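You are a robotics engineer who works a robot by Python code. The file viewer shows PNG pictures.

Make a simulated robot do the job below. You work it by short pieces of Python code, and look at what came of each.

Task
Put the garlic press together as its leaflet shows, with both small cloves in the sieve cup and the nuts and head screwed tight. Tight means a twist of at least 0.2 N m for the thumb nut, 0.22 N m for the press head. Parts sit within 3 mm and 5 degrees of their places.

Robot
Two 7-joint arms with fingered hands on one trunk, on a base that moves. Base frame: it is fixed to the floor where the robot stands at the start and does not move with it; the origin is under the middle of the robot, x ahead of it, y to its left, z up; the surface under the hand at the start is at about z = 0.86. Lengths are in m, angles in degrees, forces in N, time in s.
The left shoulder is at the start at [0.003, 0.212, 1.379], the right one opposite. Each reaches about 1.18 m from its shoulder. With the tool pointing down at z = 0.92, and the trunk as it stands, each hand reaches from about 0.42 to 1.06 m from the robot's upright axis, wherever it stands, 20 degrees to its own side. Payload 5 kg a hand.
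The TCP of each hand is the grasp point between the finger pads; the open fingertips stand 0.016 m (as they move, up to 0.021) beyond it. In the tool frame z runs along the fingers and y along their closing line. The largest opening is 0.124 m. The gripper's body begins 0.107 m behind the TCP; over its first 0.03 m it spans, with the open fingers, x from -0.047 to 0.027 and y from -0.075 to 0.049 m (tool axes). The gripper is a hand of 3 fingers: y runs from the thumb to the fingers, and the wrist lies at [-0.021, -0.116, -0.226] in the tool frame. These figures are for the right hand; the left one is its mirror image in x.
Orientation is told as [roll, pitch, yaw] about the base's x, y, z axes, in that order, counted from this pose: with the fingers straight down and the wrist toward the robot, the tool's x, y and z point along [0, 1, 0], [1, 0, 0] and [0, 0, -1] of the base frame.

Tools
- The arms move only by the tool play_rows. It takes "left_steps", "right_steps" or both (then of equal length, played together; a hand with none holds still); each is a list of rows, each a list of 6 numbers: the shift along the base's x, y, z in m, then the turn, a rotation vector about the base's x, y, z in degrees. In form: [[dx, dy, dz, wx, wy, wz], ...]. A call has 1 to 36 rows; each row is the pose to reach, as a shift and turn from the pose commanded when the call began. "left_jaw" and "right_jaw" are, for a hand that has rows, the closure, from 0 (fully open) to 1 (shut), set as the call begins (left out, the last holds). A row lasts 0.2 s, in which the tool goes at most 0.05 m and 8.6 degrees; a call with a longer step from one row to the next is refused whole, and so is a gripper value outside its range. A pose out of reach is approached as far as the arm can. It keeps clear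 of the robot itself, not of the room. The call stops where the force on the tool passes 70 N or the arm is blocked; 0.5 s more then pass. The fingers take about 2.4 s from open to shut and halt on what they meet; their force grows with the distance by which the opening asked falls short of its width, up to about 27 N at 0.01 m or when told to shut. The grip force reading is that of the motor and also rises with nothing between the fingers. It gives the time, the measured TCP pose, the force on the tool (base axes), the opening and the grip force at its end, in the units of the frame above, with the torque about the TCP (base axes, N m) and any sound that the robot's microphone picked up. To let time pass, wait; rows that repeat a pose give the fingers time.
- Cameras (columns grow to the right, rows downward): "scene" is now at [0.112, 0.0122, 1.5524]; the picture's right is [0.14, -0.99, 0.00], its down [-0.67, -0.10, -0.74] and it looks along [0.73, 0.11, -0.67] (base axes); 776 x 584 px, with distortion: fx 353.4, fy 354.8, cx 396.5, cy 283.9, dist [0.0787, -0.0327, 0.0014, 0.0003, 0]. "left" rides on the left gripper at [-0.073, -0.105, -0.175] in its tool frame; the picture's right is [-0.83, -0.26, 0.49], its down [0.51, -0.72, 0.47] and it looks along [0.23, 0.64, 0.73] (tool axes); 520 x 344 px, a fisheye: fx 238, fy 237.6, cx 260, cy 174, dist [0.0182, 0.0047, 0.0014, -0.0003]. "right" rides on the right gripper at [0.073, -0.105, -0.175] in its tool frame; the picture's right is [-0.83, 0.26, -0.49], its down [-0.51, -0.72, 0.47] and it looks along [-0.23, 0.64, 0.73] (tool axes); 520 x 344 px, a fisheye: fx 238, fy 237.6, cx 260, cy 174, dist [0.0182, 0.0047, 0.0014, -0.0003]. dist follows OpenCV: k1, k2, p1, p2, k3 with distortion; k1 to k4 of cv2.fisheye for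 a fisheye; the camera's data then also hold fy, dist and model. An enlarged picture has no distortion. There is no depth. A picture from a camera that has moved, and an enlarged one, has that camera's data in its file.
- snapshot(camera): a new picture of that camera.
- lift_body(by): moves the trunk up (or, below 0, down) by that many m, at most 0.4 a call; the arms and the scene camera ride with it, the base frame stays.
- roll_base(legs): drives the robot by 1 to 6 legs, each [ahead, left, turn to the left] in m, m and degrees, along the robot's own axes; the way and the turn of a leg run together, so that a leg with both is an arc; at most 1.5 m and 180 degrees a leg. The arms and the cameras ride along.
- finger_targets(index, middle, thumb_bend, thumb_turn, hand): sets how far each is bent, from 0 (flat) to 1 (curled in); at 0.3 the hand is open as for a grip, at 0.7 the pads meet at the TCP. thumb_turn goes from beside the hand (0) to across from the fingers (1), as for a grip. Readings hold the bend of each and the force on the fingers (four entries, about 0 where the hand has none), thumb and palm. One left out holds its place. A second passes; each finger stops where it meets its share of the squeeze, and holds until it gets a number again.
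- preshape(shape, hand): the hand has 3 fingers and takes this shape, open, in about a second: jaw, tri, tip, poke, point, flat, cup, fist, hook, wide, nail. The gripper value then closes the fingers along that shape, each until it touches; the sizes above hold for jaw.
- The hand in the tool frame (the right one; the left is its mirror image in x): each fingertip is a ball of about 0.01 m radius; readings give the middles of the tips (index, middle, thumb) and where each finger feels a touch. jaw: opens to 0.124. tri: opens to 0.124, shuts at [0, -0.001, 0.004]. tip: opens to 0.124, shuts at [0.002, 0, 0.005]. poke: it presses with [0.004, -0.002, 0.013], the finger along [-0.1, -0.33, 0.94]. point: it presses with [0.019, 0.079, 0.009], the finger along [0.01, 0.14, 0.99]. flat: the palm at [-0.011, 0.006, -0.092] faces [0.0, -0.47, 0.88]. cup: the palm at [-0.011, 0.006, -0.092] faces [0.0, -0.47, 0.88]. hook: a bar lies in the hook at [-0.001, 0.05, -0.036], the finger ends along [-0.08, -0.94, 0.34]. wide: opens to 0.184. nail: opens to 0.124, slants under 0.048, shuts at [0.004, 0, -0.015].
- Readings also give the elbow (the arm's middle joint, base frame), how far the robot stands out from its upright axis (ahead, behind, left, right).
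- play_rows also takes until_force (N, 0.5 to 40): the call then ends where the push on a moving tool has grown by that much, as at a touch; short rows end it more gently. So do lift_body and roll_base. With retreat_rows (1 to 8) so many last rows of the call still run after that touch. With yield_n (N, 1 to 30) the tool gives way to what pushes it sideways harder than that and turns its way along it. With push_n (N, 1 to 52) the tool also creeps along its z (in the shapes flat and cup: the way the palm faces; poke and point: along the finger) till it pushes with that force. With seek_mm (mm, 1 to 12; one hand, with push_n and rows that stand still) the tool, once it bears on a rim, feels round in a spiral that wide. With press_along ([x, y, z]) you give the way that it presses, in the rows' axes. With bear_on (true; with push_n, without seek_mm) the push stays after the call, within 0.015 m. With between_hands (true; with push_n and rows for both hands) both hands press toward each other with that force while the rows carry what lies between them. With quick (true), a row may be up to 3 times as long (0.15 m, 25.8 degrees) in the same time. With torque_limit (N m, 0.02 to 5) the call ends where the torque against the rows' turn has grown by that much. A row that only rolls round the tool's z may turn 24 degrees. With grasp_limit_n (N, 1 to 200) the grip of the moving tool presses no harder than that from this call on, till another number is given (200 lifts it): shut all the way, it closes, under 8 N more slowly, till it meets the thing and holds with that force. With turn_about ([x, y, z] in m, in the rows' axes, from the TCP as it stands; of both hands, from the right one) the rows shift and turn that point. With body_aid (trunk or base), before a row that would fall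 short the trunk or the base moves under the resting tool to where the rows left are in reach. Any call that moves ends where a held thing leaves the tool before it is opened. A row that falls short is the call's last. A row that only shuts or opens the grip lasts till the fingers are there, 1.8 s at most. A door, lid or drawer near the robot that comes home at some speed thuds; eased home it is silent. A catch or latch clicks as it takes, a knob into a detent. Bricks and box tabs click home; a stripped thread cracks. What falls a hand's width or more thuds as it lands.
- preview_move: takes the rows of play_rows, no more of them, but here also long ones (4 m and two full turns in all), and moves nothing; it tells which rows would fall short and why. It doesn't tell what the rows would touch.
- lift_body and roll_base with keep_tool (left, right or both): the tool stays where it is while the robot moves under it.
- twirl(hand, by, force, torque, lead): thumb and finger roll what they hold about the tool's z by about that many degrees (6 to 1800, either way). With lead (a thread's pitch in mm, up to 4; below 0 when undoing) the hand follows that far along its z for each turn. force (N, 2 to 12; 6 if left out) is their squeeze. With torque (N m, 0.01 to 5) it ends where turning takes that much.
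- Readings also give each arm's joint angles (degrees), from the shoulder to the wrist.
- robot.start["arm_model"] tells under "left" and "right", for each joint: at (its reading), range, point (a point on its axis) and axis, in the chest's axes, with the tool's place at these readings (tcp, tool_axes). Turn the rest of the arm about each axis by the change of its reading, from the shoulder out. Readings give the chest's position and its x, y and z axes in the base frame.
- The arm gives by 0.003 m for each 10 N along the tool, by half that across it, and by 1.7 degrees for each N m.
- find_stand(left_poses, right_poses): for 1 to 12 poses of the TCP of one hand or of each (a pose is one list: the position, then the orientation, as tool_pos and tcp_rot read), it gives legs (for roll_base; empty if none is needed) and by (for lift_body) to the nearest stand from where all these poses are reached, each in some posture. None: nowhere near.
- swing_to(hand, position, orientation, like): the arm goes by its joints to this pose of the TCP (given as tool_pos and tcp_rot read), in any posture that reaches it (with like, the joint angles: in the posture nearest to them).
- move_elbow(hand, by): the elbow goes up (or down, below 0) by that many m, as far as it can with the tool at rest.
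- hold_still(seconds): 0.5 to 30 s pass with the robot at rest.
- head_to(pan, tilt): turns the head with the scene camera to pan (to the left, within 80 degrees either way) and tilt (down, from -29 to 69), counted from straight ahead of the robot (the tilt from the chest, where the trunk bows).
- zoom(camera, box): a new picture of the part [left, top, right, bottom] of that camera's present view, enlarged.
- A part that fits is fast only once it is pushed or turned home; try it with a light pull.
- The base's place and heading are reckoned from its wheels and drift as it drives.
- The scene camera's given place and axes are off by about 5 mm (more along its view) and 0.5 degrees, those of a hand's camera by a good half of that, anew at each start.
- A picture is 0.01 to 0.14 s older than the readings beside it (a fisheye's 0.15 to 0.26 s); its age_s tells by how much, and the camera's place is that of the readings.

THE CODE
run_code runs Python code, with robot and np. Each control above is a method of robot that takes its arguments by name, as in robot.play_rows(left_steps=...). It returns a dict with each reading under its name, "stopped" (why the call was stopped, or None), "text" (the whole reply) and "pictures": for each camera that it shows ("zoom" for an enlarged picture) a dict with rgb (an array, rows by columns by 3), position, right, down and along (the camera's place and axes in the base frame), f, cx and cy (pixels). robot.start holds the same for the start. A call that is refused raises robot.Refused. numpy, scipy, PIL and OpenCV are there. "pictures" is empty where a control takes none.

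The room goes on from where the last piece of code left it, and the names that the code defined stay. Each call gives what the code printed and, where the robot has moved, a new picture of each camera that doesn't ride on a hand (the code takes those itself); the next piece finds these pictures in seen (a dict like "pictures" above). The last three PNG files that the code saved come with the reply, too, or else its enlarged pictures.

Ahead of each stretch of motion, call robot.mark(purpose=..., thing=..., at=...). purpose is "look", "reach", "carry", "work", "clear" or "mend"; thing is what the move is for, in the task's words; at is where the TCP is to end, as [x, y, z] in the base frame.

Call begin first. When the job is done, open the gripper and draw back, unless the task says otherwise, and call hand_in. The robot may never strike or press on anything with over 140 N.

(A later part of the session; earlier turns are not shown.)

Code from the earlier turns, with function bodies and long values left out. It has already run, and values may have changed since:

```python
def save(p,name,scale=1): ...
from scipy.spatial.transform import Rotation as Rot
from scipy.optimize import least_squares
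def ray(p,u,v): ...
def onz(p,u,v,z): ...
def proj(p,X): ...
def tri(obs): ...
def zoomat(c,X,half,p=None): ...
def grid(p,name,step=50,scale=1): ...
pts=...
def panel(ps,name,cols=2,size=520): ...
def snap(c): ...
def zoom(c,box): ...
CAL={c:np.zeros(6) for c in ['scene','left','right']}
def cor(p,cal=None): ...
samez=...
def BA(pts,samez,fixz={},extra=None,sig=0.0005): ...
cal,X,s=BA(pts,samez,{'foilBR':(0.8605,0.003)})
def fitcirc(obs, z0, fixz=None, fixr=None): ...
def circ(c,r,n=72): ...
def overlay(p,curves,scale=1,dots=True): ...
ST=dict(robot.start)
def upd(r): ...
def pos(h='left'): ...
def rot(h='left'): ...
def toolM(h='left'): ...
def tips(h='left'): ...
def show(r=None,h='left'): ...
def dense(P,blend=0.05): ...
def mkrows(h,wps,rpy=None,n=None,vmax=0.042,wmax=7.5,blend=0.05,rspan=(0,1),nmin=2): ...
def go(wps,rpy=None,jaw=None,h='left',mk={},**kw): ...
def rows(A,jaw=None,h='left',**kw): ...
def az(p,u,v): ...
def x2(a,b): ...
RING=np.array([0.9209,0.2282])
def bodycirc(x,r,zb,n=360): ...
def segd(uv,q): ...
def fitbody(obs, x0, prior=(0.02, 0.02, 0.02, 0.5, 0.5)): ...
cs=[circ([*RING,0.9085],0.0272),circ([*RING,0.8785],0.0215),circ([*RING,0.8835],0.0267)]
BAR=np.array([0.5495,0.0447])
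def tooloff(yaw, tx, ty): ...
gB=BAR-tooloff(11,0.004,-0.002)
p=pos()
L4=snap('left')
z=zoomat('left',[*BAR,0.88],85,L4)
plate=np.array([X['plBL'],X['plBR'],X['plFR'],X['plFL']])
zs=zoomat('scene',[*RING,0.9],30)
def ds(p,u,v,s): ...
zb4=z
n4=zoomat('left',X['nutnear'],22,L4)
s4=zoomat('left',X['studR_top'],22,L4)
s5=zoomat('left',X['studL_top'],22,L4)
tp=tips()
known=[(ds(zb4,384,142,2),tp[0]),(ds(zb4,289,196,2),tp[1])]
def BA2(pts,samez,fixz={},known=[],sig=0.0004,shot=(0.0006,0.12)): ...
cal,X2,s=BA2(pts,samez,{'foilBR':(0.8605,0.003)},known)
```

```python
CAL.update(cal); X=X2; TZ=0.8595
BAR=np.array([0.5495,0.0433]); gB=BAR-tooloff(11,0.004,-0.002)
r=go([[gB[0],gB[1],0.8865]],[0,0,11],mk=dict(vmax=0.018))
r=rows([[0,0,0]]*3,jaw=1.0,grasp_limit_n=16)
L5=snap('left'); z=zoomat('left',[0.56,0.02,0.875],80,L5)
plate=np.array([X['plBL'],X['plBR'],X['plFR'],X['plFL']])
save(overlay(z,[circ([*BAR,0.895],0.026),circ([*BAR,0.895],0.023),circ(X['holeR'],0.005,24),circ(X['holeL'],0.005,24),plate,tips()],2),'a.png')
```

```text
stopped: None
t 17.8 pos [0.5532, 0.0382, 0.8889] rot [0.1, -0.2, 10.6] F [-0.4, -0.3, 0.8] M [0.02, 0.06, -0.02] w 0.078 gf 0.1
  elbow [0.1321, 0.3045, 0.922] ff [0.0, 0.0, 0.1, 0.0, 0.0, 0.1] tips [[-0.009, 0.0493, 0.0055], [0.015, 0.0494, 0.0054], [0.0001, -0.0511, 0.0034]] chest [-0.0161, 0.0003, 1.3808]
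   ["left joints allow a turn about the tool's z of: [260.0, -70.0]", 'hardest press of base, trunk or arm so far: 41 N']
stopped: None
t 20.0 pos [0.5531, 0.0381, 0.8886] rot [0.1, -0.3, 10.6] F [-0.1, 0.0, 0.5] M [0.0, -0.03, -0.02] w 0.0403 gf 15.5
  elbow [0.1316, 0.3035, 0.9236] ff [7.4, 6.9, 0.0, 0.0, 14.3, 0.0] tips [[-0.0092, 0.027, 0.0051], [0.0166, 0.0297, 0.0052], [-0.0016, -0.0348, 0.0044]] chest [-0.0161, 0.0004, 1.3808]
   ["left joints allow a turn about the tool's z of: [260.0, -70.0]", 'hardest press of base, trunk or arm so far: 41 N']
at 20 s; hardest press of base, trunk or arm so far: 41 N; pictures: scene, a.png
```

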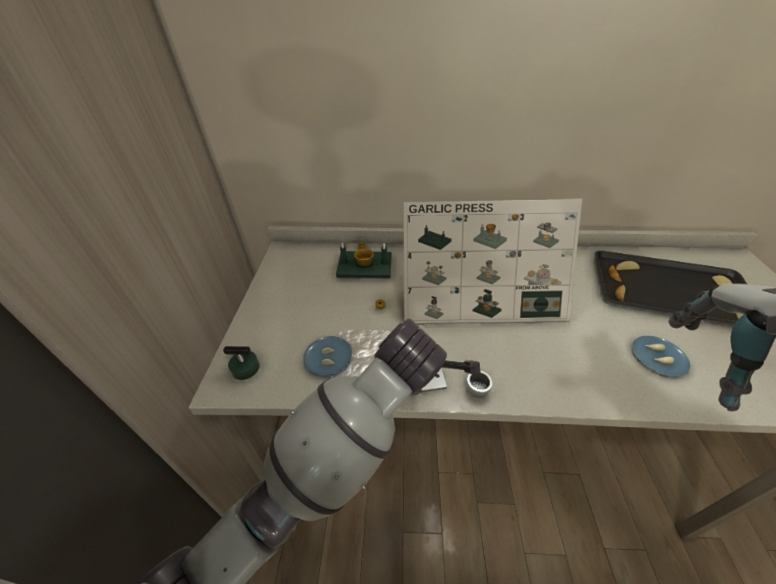

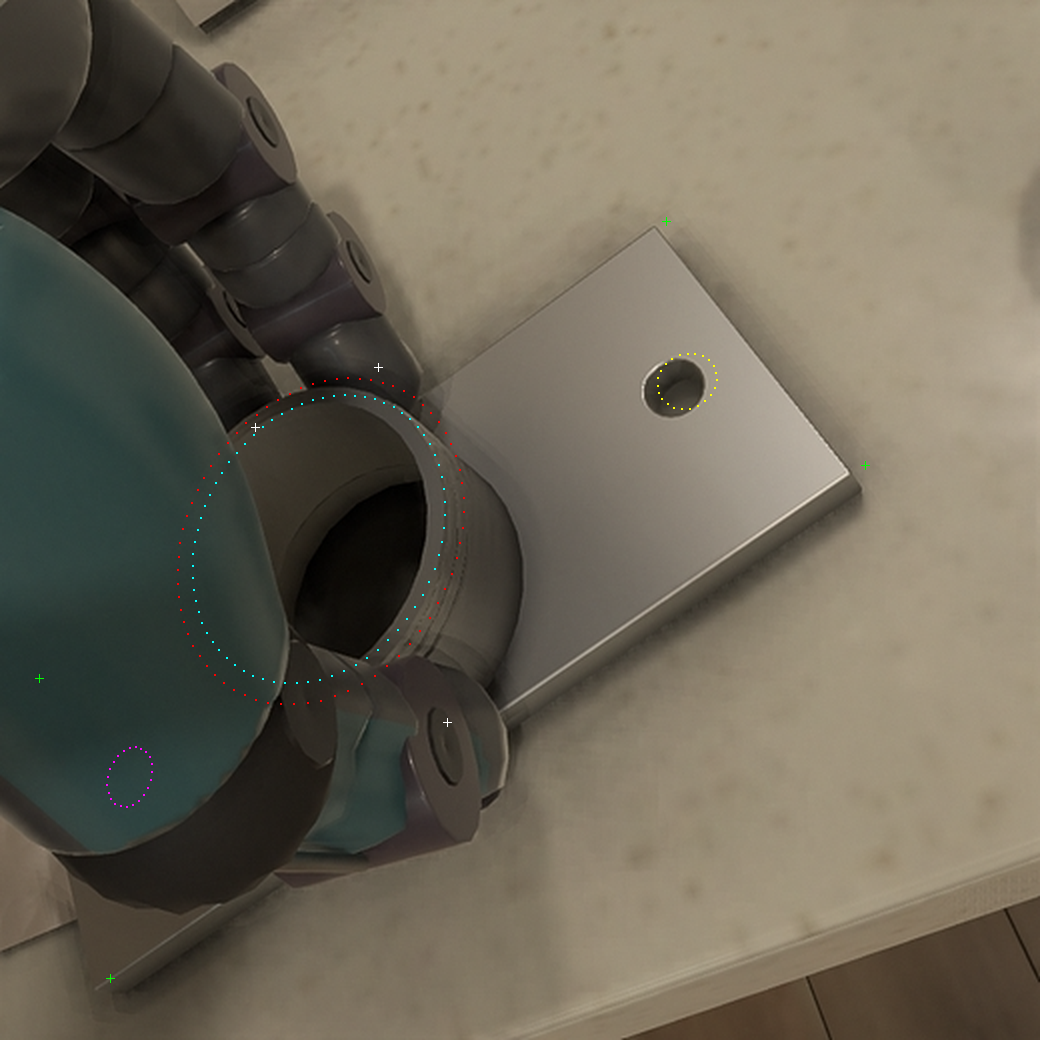

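```python
def bridge_pts(x):
    Rm=Rot.from_rotvec([x[3],x[4],0]).as_matrix()@Rot.from_euler('z',x[5]).as_matrix()
    f=lambda P: np.array(x[:3])+np.array(P,float)@Rm.T
    return f
BM={'BR':[0.029,-0.074,0],'FR':[-0.029,-0.074,0],'FL':[-0.029,0.074,0],'BL':[0.029,0.074,0],'hR':[0,-0.06,0],'hL':[0,0.06,0]}
def line(a,b,n=40): return np.linspace(a,b,n)
BC={'barrel':circ([0,0,0.029],0.026,180),'barrel_in':circ([0,0,0.029],0.023,180),'foot':circ([0,0,0],0.026,180),'holeR':circ([0,-0.06,0],0.005,60),'holeL':circ([0,0.06,0],0.005,60),
    'front':line(BM['FR'],BM['FL']),'back':line(BM['BR'],BM['BL']),'rend':line(BM['BR'],BM['FR'],20),'lend':line(BM['BL'],BM['FL'],20)}
def fitbridge(pobs,cobs,x0,prior):
    Pq=[(cor(p),k,(np.array(uv,float)+0.5)/s-0.5) for p,k,uv,s in pobs]; Cq=[(cor(p),k,(np.array(l,float)+0.5)/s-0.5) for p,k,l,s in cobs]
    def res(x):
        f=bridge_pts(x); out=[]
        for q,k,uv in Pq: out+=list(proj(q,f(BM[k]))[0]-uv)
        for q,k,l in Cq:
            uv=proj(q,f(BC[k])); out+=[segd(uv,a) for a in l]
        return np.r_[out,(x-np.array(x0))/np.array(prior)]
    s=least_squares(res,x0,x_scale=[.001]*3+[.02]*3,loss='soft_l1'); return s.x,float(np.std(s.fun[:-6]))
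xbr,e=fitbridge([(z,'BR',(655,227),2),(z,'FR',(848,471),2),(z,'FL',(96,990),2),(z,'hR',(674.5,388),2)],
  [(z,'barrel',[(235,430),(290,393),(350,387),(410,412),(441,470),(444,540),(420,610),(385,655)],2),(z,'foot',[(490,490),(517,540),(523,590),(510,650)],2)],
  [*BAR,0.866,0,0,np.radians(17.9)],[.02,.02,.001,.02,.02,.2])
print(xbr[:3],np.degrees(xbr[3:]),e)
off_br=rot().inv().apply(xbr[:3]-pos()); dyaw=np.degrees(xbr[5])-ST['left_tcp_rot'][2]; print(off_br,dyaw)
SL=(X['studL_top']+X['postL_sh'])[:2]/2; SR=(X['studR_top']+X['postR_sh'])[:2]/2
MID=(SL+SR)/2; BYAW=np.degrees(np.arctan2(-(SL-SR)[0],(SL-SR)[1])); print(MID,BYAW)
hy=BYAW-dyaw
T=np.r_[MID,0.9615]-Rot.from_euler('z',hy,degrees=True).apply(off_br); print(T,hy)
robot.mark(purpose='carry',thing='bridge',at=[T[0],T[1],0.96])
p=pos()
r=go([[p[0],p[1]+0.003,0.945],[0.66,0.21,1.005],[T[0],T[1],1.012],T],[0,0,hy],mk=dict(vmax=0.042,rspan=(0.1,0.85)))
L6=snap('left'); z=zoomat('left',[0.928,0.20,0.965],75,L6); zs=zoomat('scene',[*MID,0.94],30)
xp=np.r_[pos()+rot().apply(off_br),0,0,np.radians(ST['left_tcp_rot'][2]+dyaw)]
f=bridge_pts(xp); cs=[np.vstack([f(BC[k][::3]) for k in BC]),circ([*SR,0.9505],0.004,20),circ([*SL,0.9505],0.004,20)]
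save(overlay(z,cs,2),'a.png'); save(overlay(zs,cs,1.5),'b.png')
```

```text
[0.5495 0.0467 0.8659] [ 0.5885  0.3074 18.3477] 0.9249351296604006
[-0.0021  0.0091 -0.0227] 7.747706550187244
[0.9227 0.228 ] 6.829076404490869
[0.9247 0.2188 0.9842] -0.9186301456963752
stopped: None
t 23.9 pos [0.9233, 0.2206, 0.9845] rot [0.0, 0.0, -0.8] F [-0.5, -0.9, -1.8] M [0.0, -0.01, -0.01] w 0.0398 gf 16.6
  elbow [0.3842, 0.3142, 1.1047] ff [7.3, 8.1, 0.1, 0.0, 14.2, 0.0] tips [[-0.0093, 0.0257, 0.0048], [0.0162, 0.0298, 0.0049], [-0.0016, -0.0348, 0.0044]] chest [-0.0157, 0.0004, 1.3806]
   ["left joints allow a turn about the tool's z of: [60.0, -90.0]", 'hardest press of base, trunk or arm so far: 41 N']
at 24 s; hardest press of base, trunk or arm so far: 41 N; pictures: scene, a.png, b.png
```

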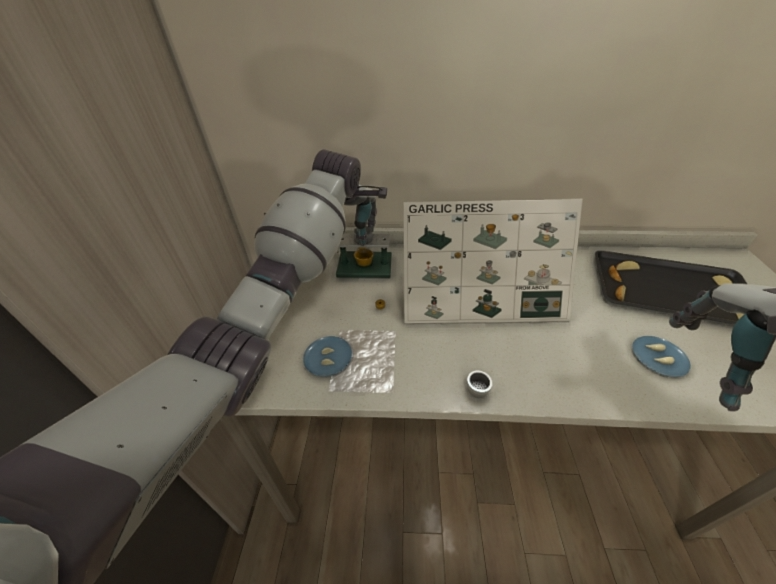

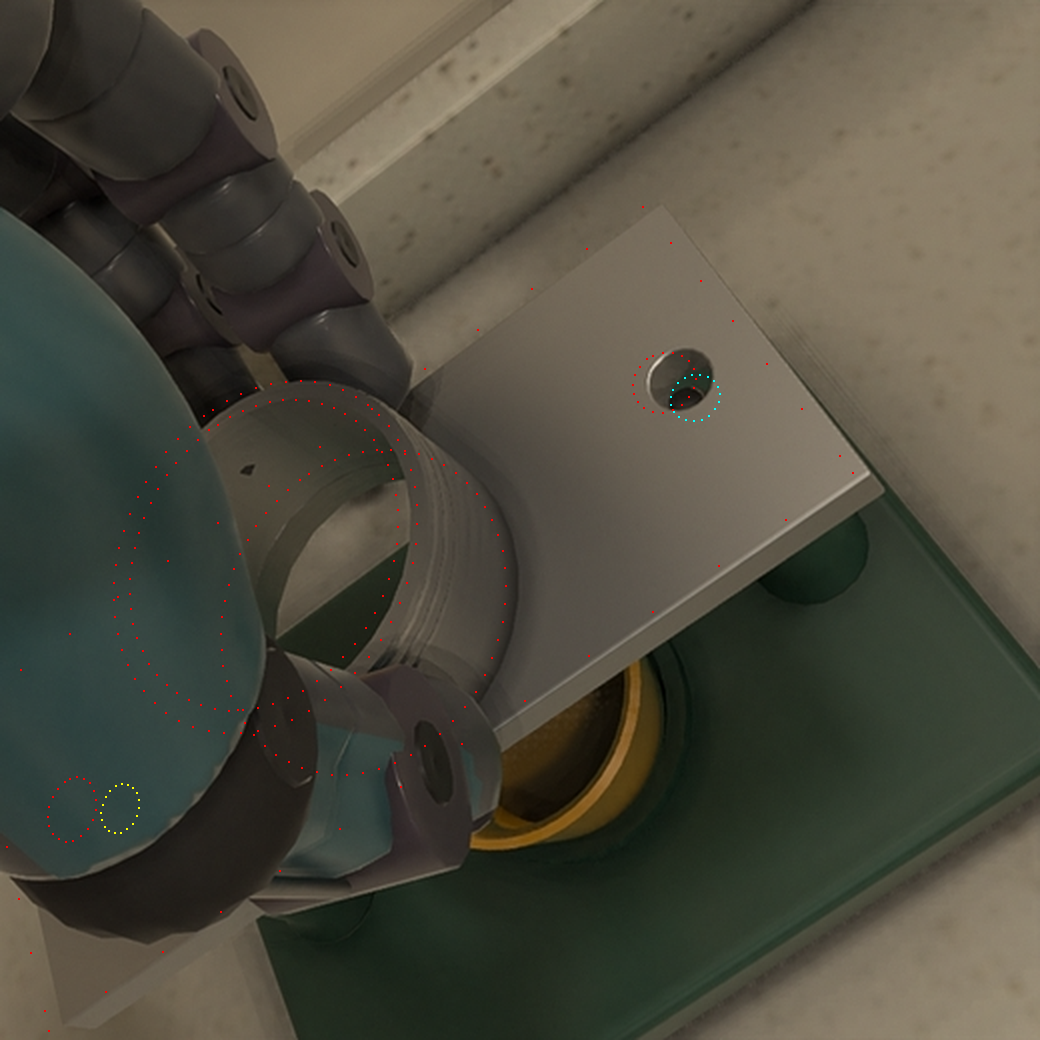

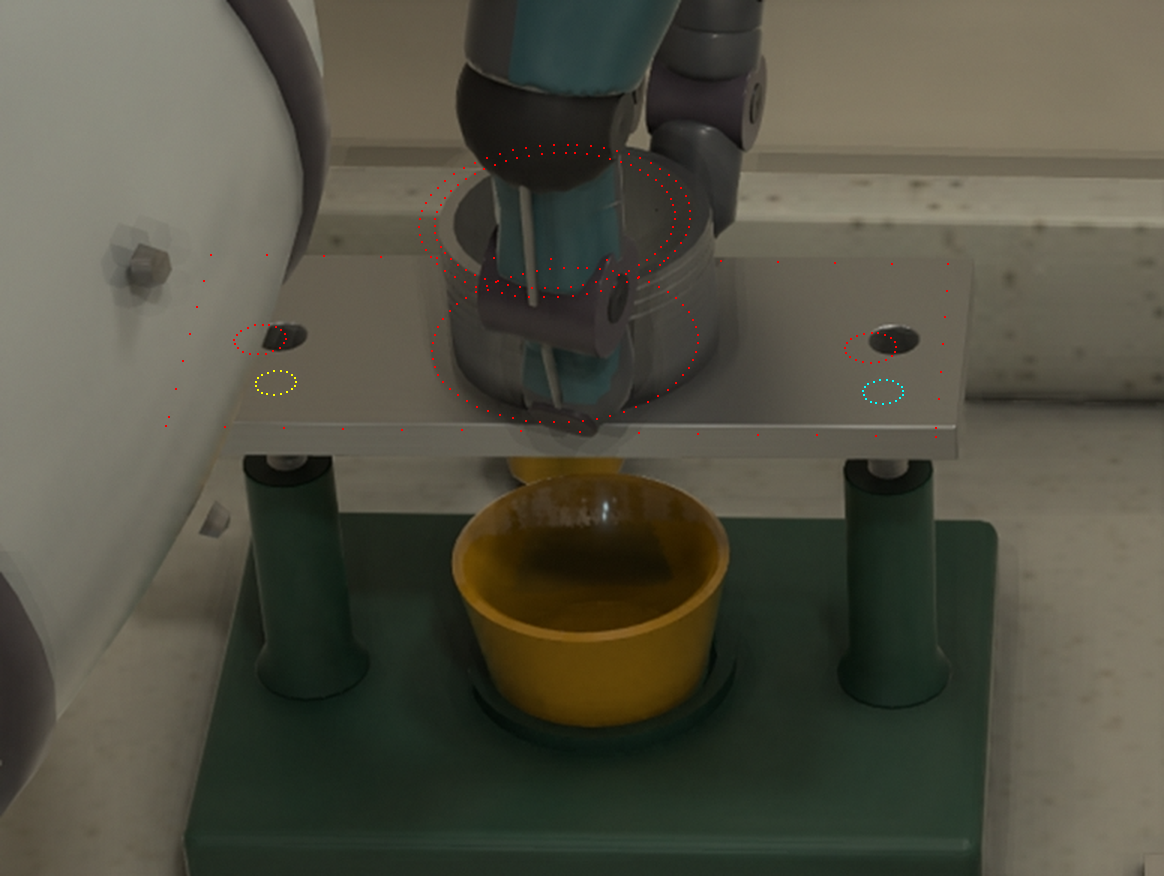

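```python
z6=z; zs6=zs
zh=zoomat('left',[*SR,0.955],22,L6); zw=zoomat('left',[0.90,0.20,0.88],85,L6)
base_pts=np.array([X['FL_top'],X['FR_top'],X['BR_top'],X['BL_top']])
save(overlay(zh,[circ([*SR,0.9505],0.004,30)],2),'a.png')
g=dict(zw); g['rgb']=np.clip(255*(g['rgb']/255.)**0.7,0,255)
save(overlay(g,[base_pts,circ([*SR,0.8766],0.0115,30),circ([*SL,0.8766],0.0115,30),circ([*MID,0.8815],0.027,60)],2),'b.png')
g=dict(zs6); g['rgb']=np.clip(255*(g['rgb']/255.)**0.7,0,255)
save(overlay(g,[base_pts,circ([*SR,0.8766],0.0115,30),circ([*SL,0.8766],0.0115,30),circ([*MID,0.8815],0.027,60),circ([*SR,0.9317],0.009,30),circ([*SL,0.9317],0.009,30)],1.5),'c.png')
```

```text
at 24 s; hardest press of base, trunk or arm so far: 41 N; pictures: a.png, b.png, c.png
```

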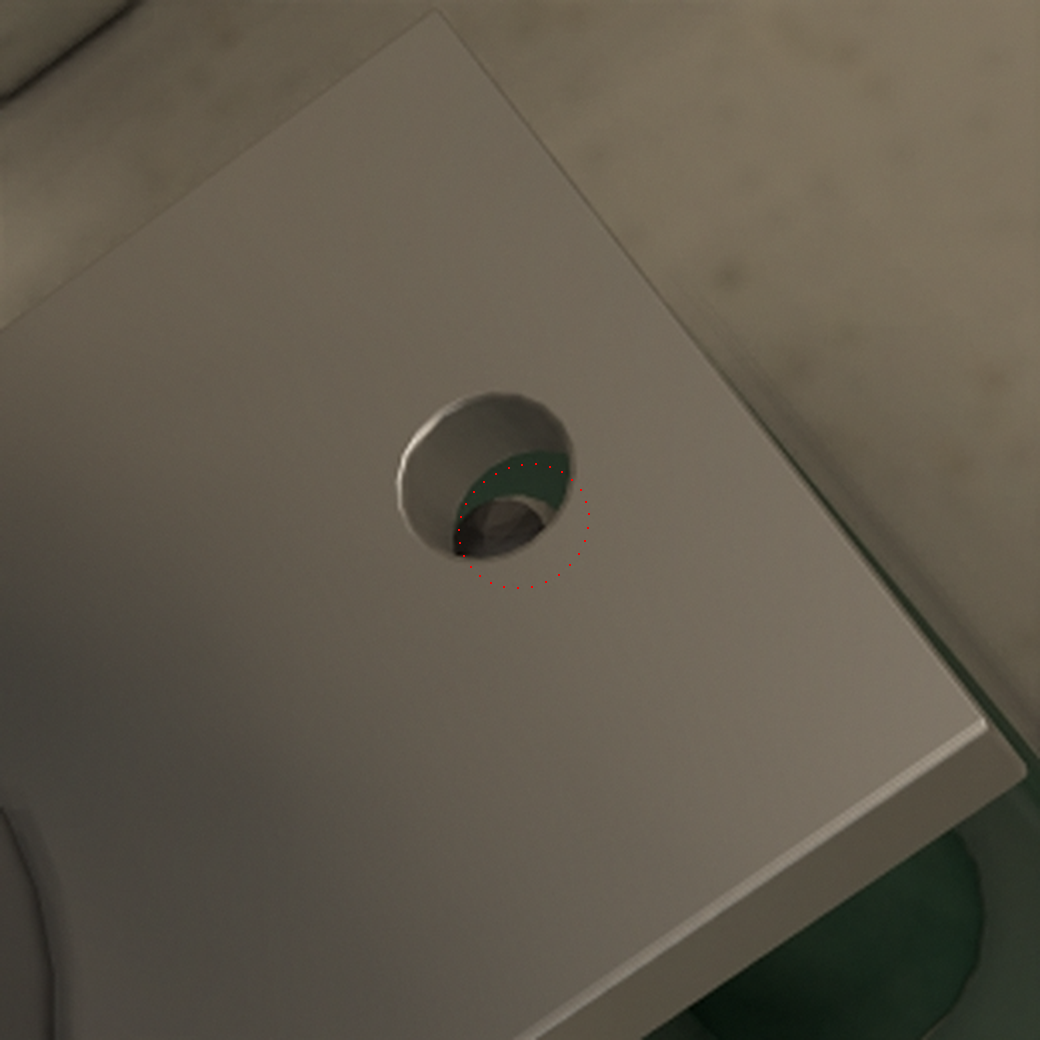

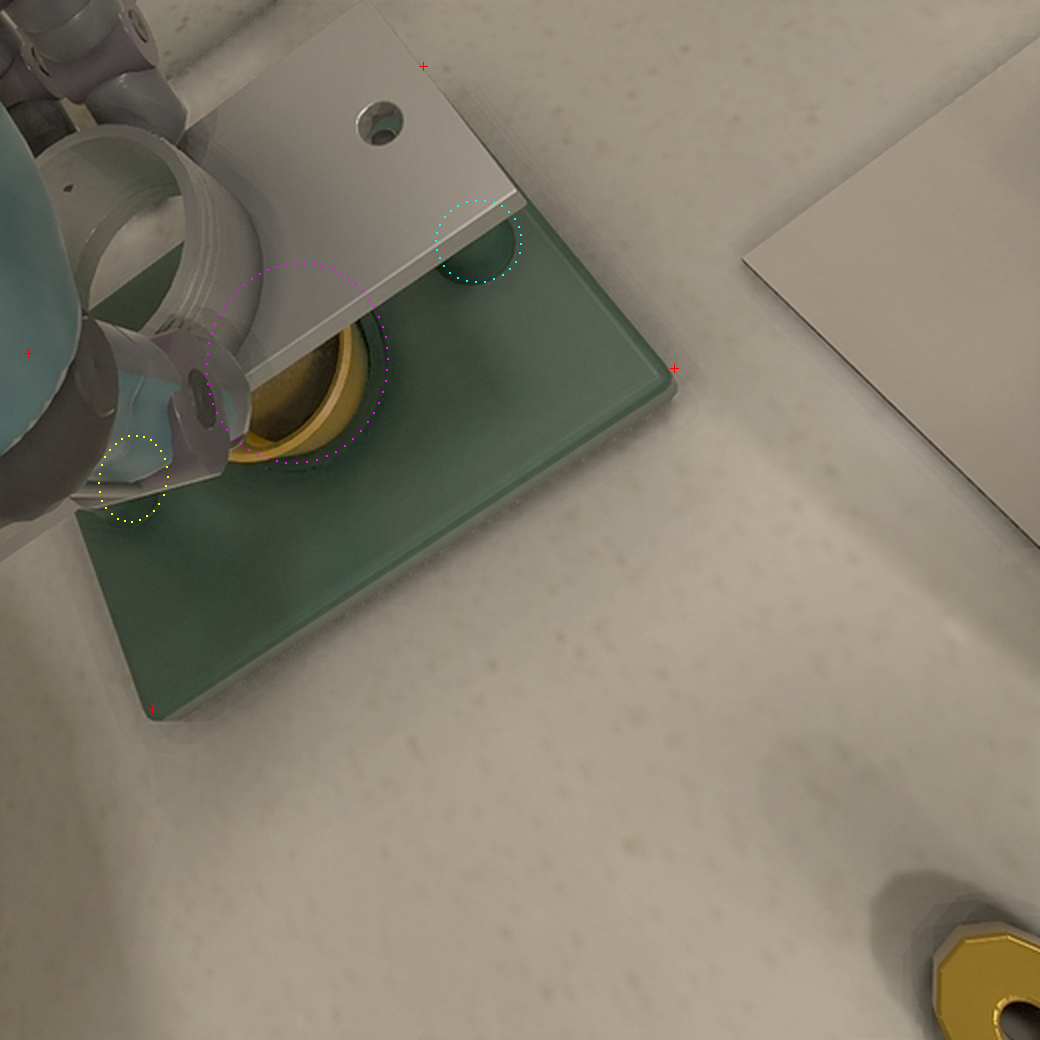

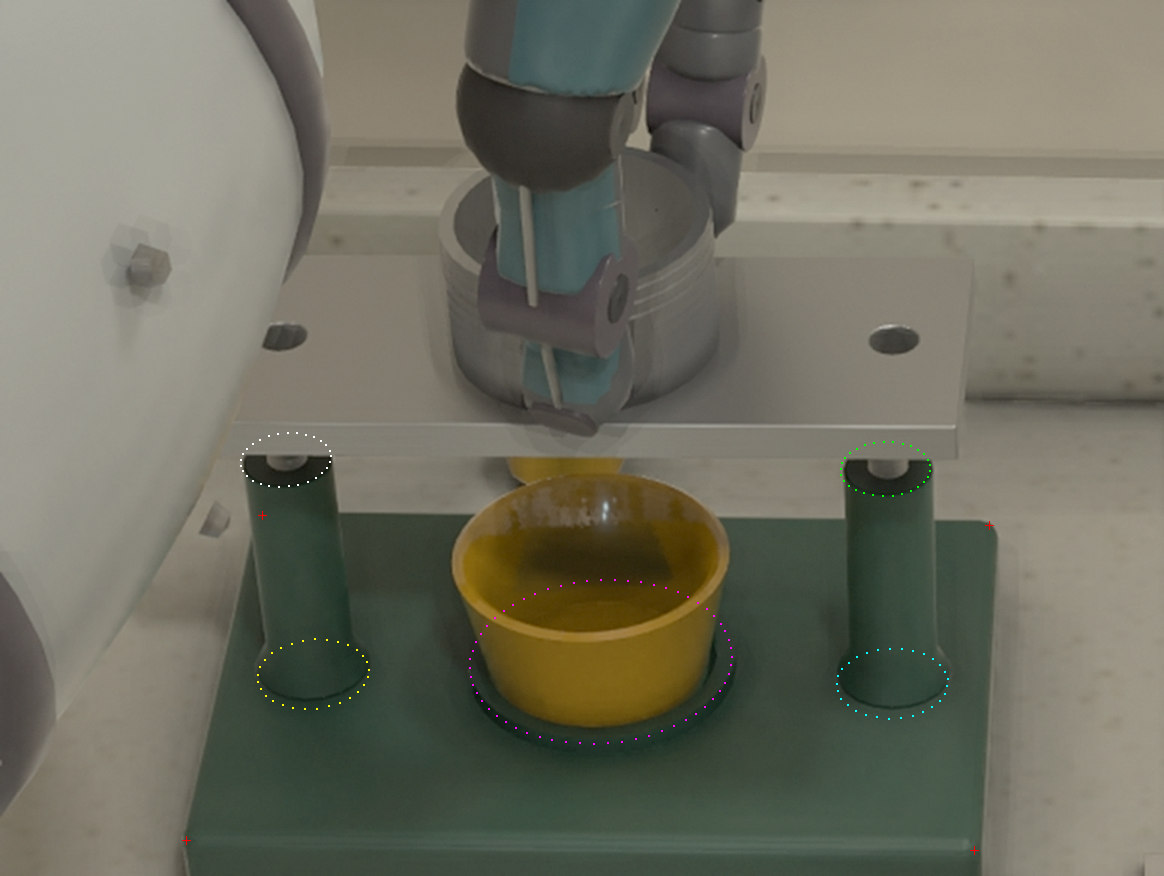

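```python
def shifted(q,d):
    q=dict(q); q['position']=q['position']+d[:3]
    if len(d)>3:
        Rm=Rot.from_rotvec(d[3:]).as_matrix()
        for k in('right','down','along'): q[k]=Rm@q[k]
    return q
def px(l,s): return (np.array(l,float)+0.5)/s-0.5
def jointfit(model,x0,prior,obs,shotprior=(0.002,0.002,0.0015,0.003,0.003,0.003)):
    # obs: (p, key or world array, pixel(s), scale, weight). model(x)->dict of arrays; 1 point -> point obs, else curve obs
    n=len(x0); O=[(cor(p),p['cam'],k,px(l,s),w) for p,k,l,s,w in obs]
    def res(y):
        M=model(y[:n]); out=[]
        for q,c,k,l,w in O:
            if c=='left': q=shifted(q,y[n:])
            P=M[k] if isinstance(k,str) else k
            uv=proj(q,P)
            if len(uv)==1: out+=list(w*(uv[0]-l))
            else: out+=[w*segd(uv,a) for a in l]
        return np.r_[out,(y[:n]-np.array(x0))/np.array(prior),y[n:]/np.array(shotprior)]
    s=least_squares(res,np.r_[x0,np.zeros(6)],x_scale=np.r_[np.array(prior)*0.1,np.array(shotprior)*0.3],loss='soft_l1')
    cov=np.linalg.inv(s.jac.T@s.jac)
    return s.x[:n],s.x[n:],float(np.std(s.fun[:-n-6])),np.sqrt(np.diag(cov))[:n]
def bmodel(x):
    f=bridge_pts(x); M={k:f(v) for k,v in BC.items()}; M.update({k:f(v) for k,v in BM.items()}); return M
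obs=[(z6,'BR',(663,204),2,1),(z6,'FR',(868,471),2,1),(z6,'FL',(62,1023),2,0.7),(z6,'hR',(680,379),2,1),
 (z6,'barrel',[(203,427),(250,390),(305,380),(370,400),(410,440),(425,510),(412,590),(380,650)],2,0.7),(z6,'foot',[(480,475),(510,530),(517,590),(503,655)],2,0.7),
 (zh,'hR',(486.5,475.5),2,0.7),
 (zh,circ([*SR,0.9498],0.004,60),[(456,530),(475,505),(512,493),(545,502),(560,512)],2,0.5),
 (zw,X['FR_top'],(671,377),2,0.7),(zw,X['FL_top'],(150,716),2,0.7),
 (zs6,'hR',(893.5,339),1.5,1),(zs6,'hL',(281,336),1.5,1),(zs6,'BR',(973,258),1.5,1),(zs6,'FR',(956,427),1.5,1),(zs6,'front',[(250,422),(450,424),(700,425)],1.5,1),(zs6,'back',[(310,255),(420,255),(740,257)],1.5,1)]
xb,dsh,e,sd=jointfit(bmodel,xp,[.01,.01,.003,.05,.05,.05],obs)
print(xb[:3],np.degrees(xb[3:]),'shot',dsh[:3],np.degrees(dsh[3:]),e,sd)
M=bmodel(xb); print('hole-stud R',M['hR']-np.r_[SR,0.9505],'L',M['hL']-np.r_[SL,0.9505])
```

```text
[0.9204 0.2252 0.9641] [-1.4263  0.8501  5.8081] shot [-0.0002 -0.002   0.0014] [ 0.0698 -0.0764 -0.0656] 0.7076628351715323 [0.0004 0.0002 0.0004 0.0035 0.0041 0.0041]
hole-stud R [-0.0033 -0.0027  0.015 ] L [-0.0012 -0.0028  0.0122]
at 24 s; hardest press of base, trunk or arm so far: 41 N; pictures: none, as the robot has not moved
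```

```python
def bridge_corr(xb,ztarget):
    d=np.r_[MID-xb[:2],ztarget-xb[2]]; w=np.array([-np.degrees(xb[3]),-np.degrees(xb[4]),BYAW-np.degrees(xb[5])]); return d,w
d,w=bridge_corr(xb,0.959); ta=xb[:3]-(pos()+dsh[:3]); print(d,w,ta)
r=rows([np.r_[d*[0.7,0.7,0.4],w*0.7],np.r_[d,w]],turn_about=ta.tolist())
L7=snap('left'); z7=zoomat('left',[0.928,0.20,0.965],75,L7); zs7=zoomat('scene',[*MID,0.94],30); zh7=zoomat('left',[*SR,0.955],22,L7)
xp=np.r_[MID,0.959,0,0,np.radians(BYAW)]; M=bmodel(xp)
cs=[np.vstack([M[k][::3] for k in BC]),circ([*SR,0.9505],0.004,20),circ([*SL,0.9505],0.004,20)]
save(z7,'a.png',2); save(overlay(zs7,cs,1.5),'b.png'); save(zh7,'c.png',2)
```

```text
[ 0.0023  0.0028 -0.0051] [ 1.4263 -0.8501  1.0209] [-0.0027  0.0066 -0.0218]
stopped: None
t 24.8 pos [0.9263, 0.2211, 0.9779] rot [1.5, -0.8, 0.4] F [-0.7, -0.6, -1.2] M [0.02, 0.03, 0.04] w 0.0399 gf 16.2
  elbow [0.3807, 0.3109, 1.1028] ff [7.1, 7.9, 0.0, 0.0, 15.2, 0.1] tips [[-0.0093, 0.0257, 0.0048], [0.0162, 0.0298, 0.0049], [-0.0016, -0.0348, 0.0044]] chest [-0.0157, 0.0004, 1.3805]
   ["left joints allow a turn about the tool's z of: [60.0, -80.0]", 'hardest press of base, trunk or arm so far: 41 N']
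at 25 s; hardest press of base, trunk or arm so far: 41 N; pictures: scene, a.png, b.png, c.png
```

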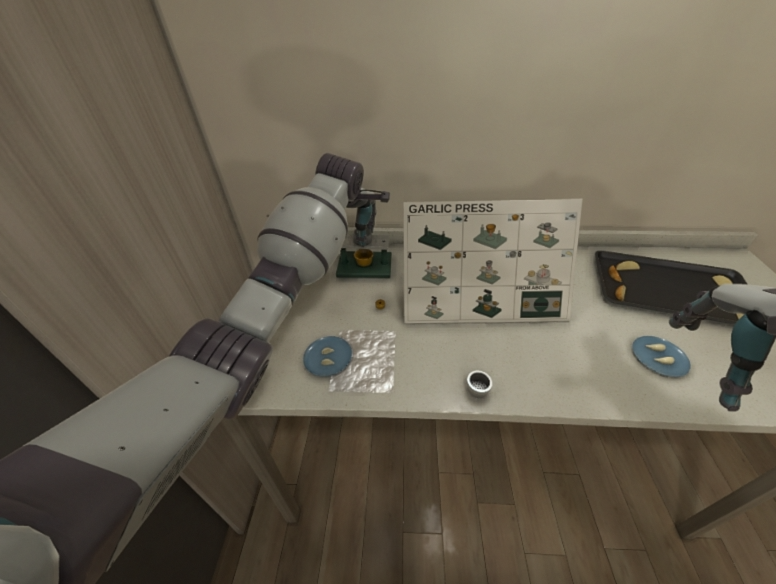

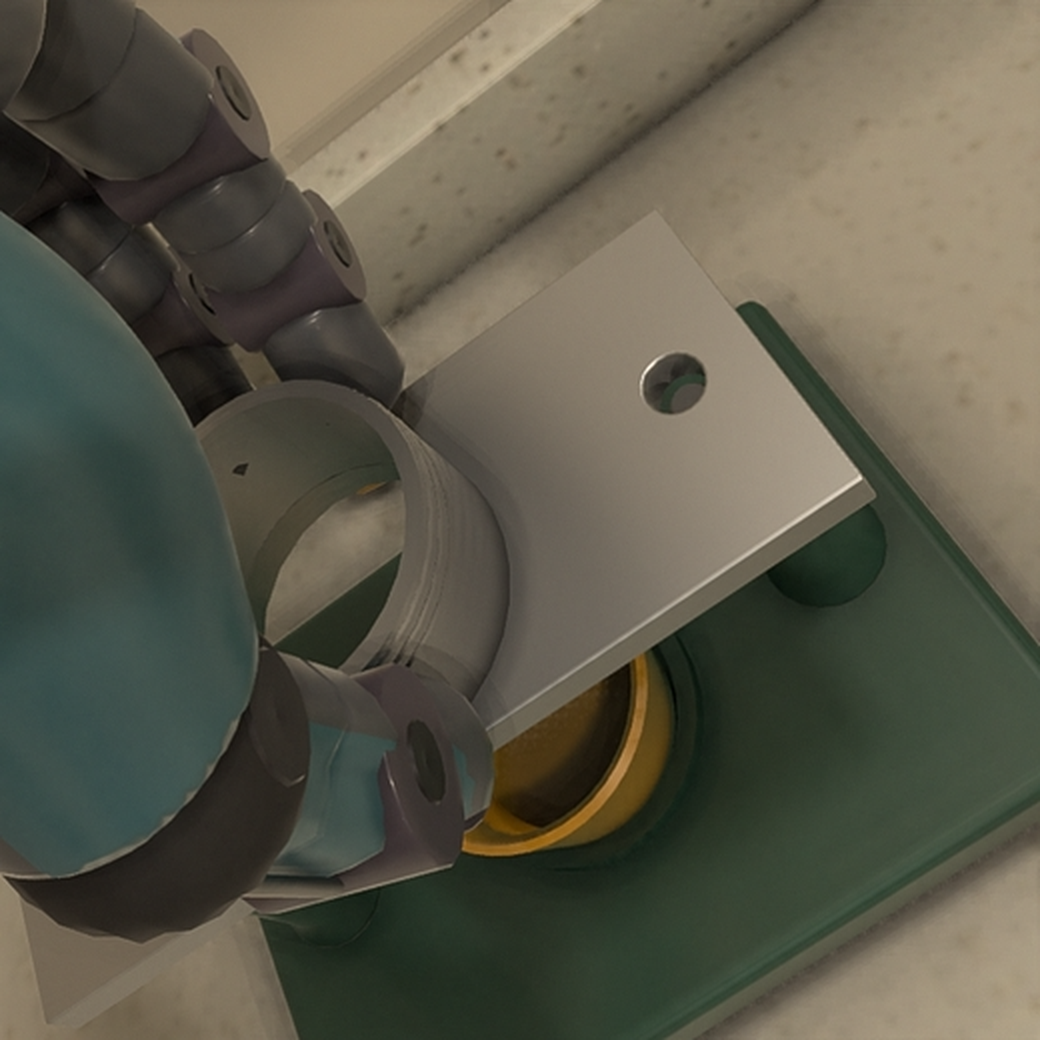

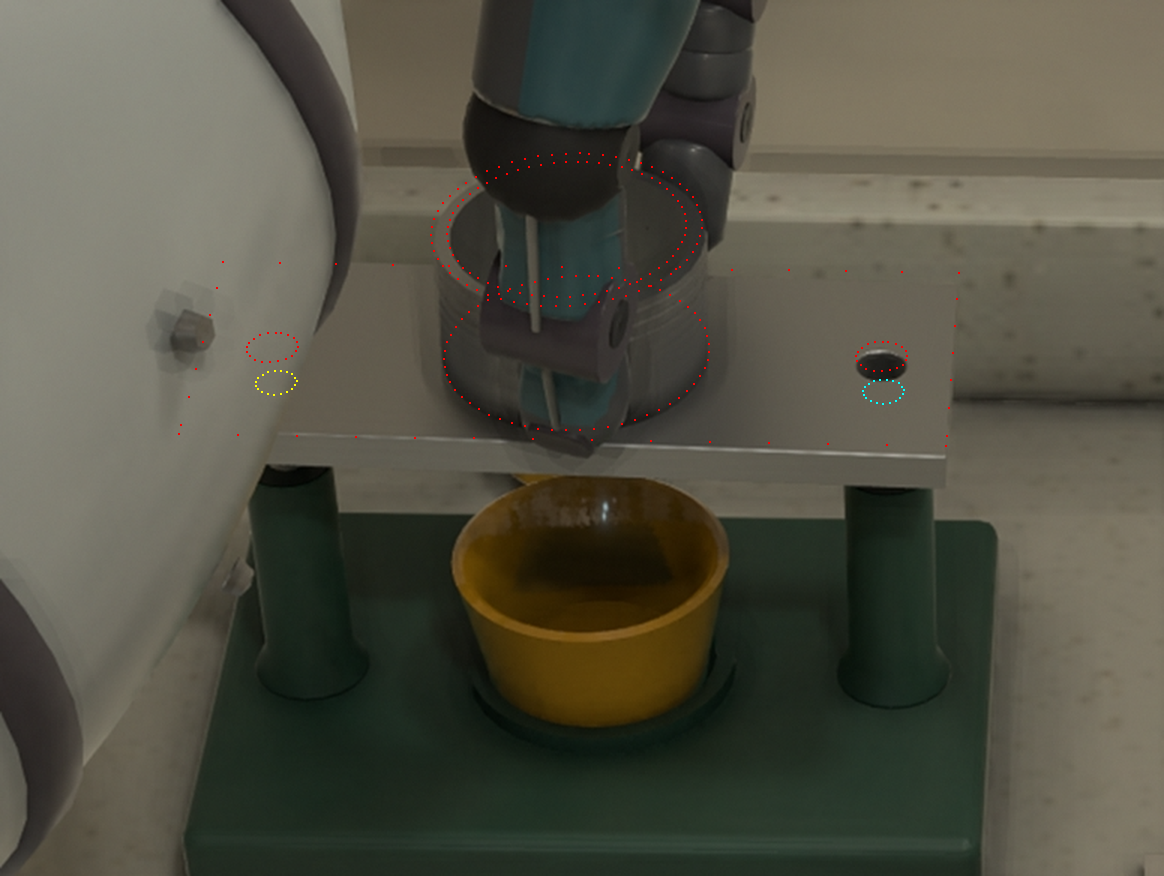

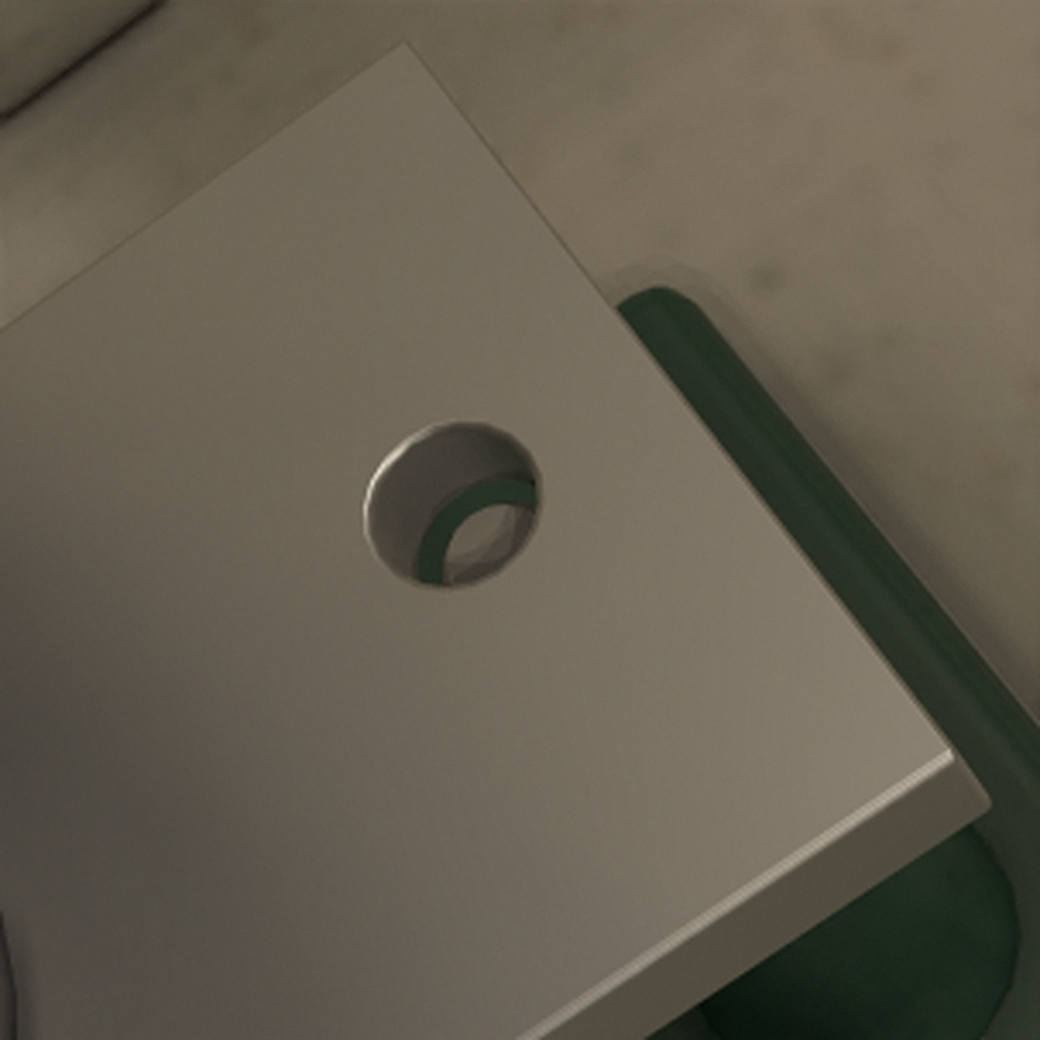

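```python
obs=[(z7,'BR',(656,209),2,1),(z7,'FR',(861,477),2,1),(z7,'FL',(48,1022),2,0.7),(z7,'hR',(673,383),2,1),
 (z7,'barrel',[(195,428),(243,391),(298,380),(363,400),(403,440),(419,510),(406,590),(373,650)],2,0.7),(z7,'foot',[(474,475),(503,530),(510,590),(496,655)],2,0.7),
 (zh7,'hR',(453,505),2,0.7),
 (zh7,circ([*SR,0.9498],0.004,60),[(442,575),(447,545),(465,519),(500,504),(530,505)],2,0.5),
 (zh7,X['BR_top'],(668,293),2,0.3),
 (zs7,'hR',(881.5,365),1.5,1),(zs7,'BR',(958,283),1.5,0.7),(zs7,'FR',(946,456),1.5,1),(zs7,'front',[(285,434),(450,440),(700,448)],1.5,1),(zs7,'back',[(345,263),(420,266),(740,276)],1.5,0.7)]
xb,dsh,e,sd=jointfit(bmodel,xp,[.01,.01,.003,.05,.05,.05],obs)
print(xb[:3],np.degrees(xb[3:]),'shot',dsh[:3],np.degrees(dsh[3:]),e,sd)
M=bmodel(xb); print('hole-stud R',M['hR']-np.r_[SR,0.9505],'L',M['hL']-np.r_[SL,0.9505])
```

```text
[0.9246 0.2284 0.9567] [1.1156 0.0889 6.7774] shot [ 0.0006 -0.0021  0.0002] [ 0.0223 -0.0984 -0.0711] 0.5982638178350415 [0.0005 0.0002 0.0004 0.0042 0.0048 0.0044]
hole-stud R [0.0018 0.0006 0.0051] L [0.002  0.0002 0.0074]
at 25 s; hardest press of base, trunk or arm so far: 41 N; pictures: none, as the robot has not moved
```

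```python
A=[[-0.0008,-0.0002,-dz,-0.7,0,0] for dz in (0.002,0.005,0.009,0.013,0.016,0.019,0.021,0.023)]
r=rows(A,until_force=5,turn_about=ta.tolist())
L8=snap('left'); z8=zoomat('left',[0.928,0.20,0.945],75,L8); zs8=zoomat('scene',[*MID,0.94],30)
xp=np.r_[MID,0.9378,0,0,np.radians(BYAW)]; M=bmodel(xp)
cs=[np.vstack([M[k][::3] for k in BC]),circ([*SR,0.9505],0.004,20),circ([*SL,0.9505],0.004,20)]
save(z8,'a.png',2); save(overlay(zs8,cs,1.5),'b.png')
```

```text
stopped: stopped in row 8 (left hand): the force on the tool changed by as much as was asked; the commanded pose now lies on the row's line, as far along as the tool got
t 27.1 pos [0.9266, 0.2226, 0.96] rot [0.8, -0.8, 0.4] F [-0.3, -1.1, 1.6] M [-0.04, 0.02, 0.04] w 0.0401 gf 16.4
  elbow [0.3766, 0.3066, 1.0979] ff [8.0, 9.3, 0.0, 0.0, 15.4, 0.0] tips [[-0.0093, 0.0257, 0.0048], [0.0144, 0.0289, 0.0047], [-0.0008, -0.0345, 0.0029]] chest [-0.016, 0.0002, 1.3805]
   ["left joints allow a turn about the tool's z of: [60.0, -80.0]", 'hardest press of base, trunk or arm so far: 41 N', "stopped in row 8 (left hand): the force on the tool changed by as much as was asked; the commanded pose now lies on the row's line, as far along as the tool got"]
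at 27 s; hardest press of base, trunk or arm so far: 41 N; pictures: scene, a.png, b.png
```

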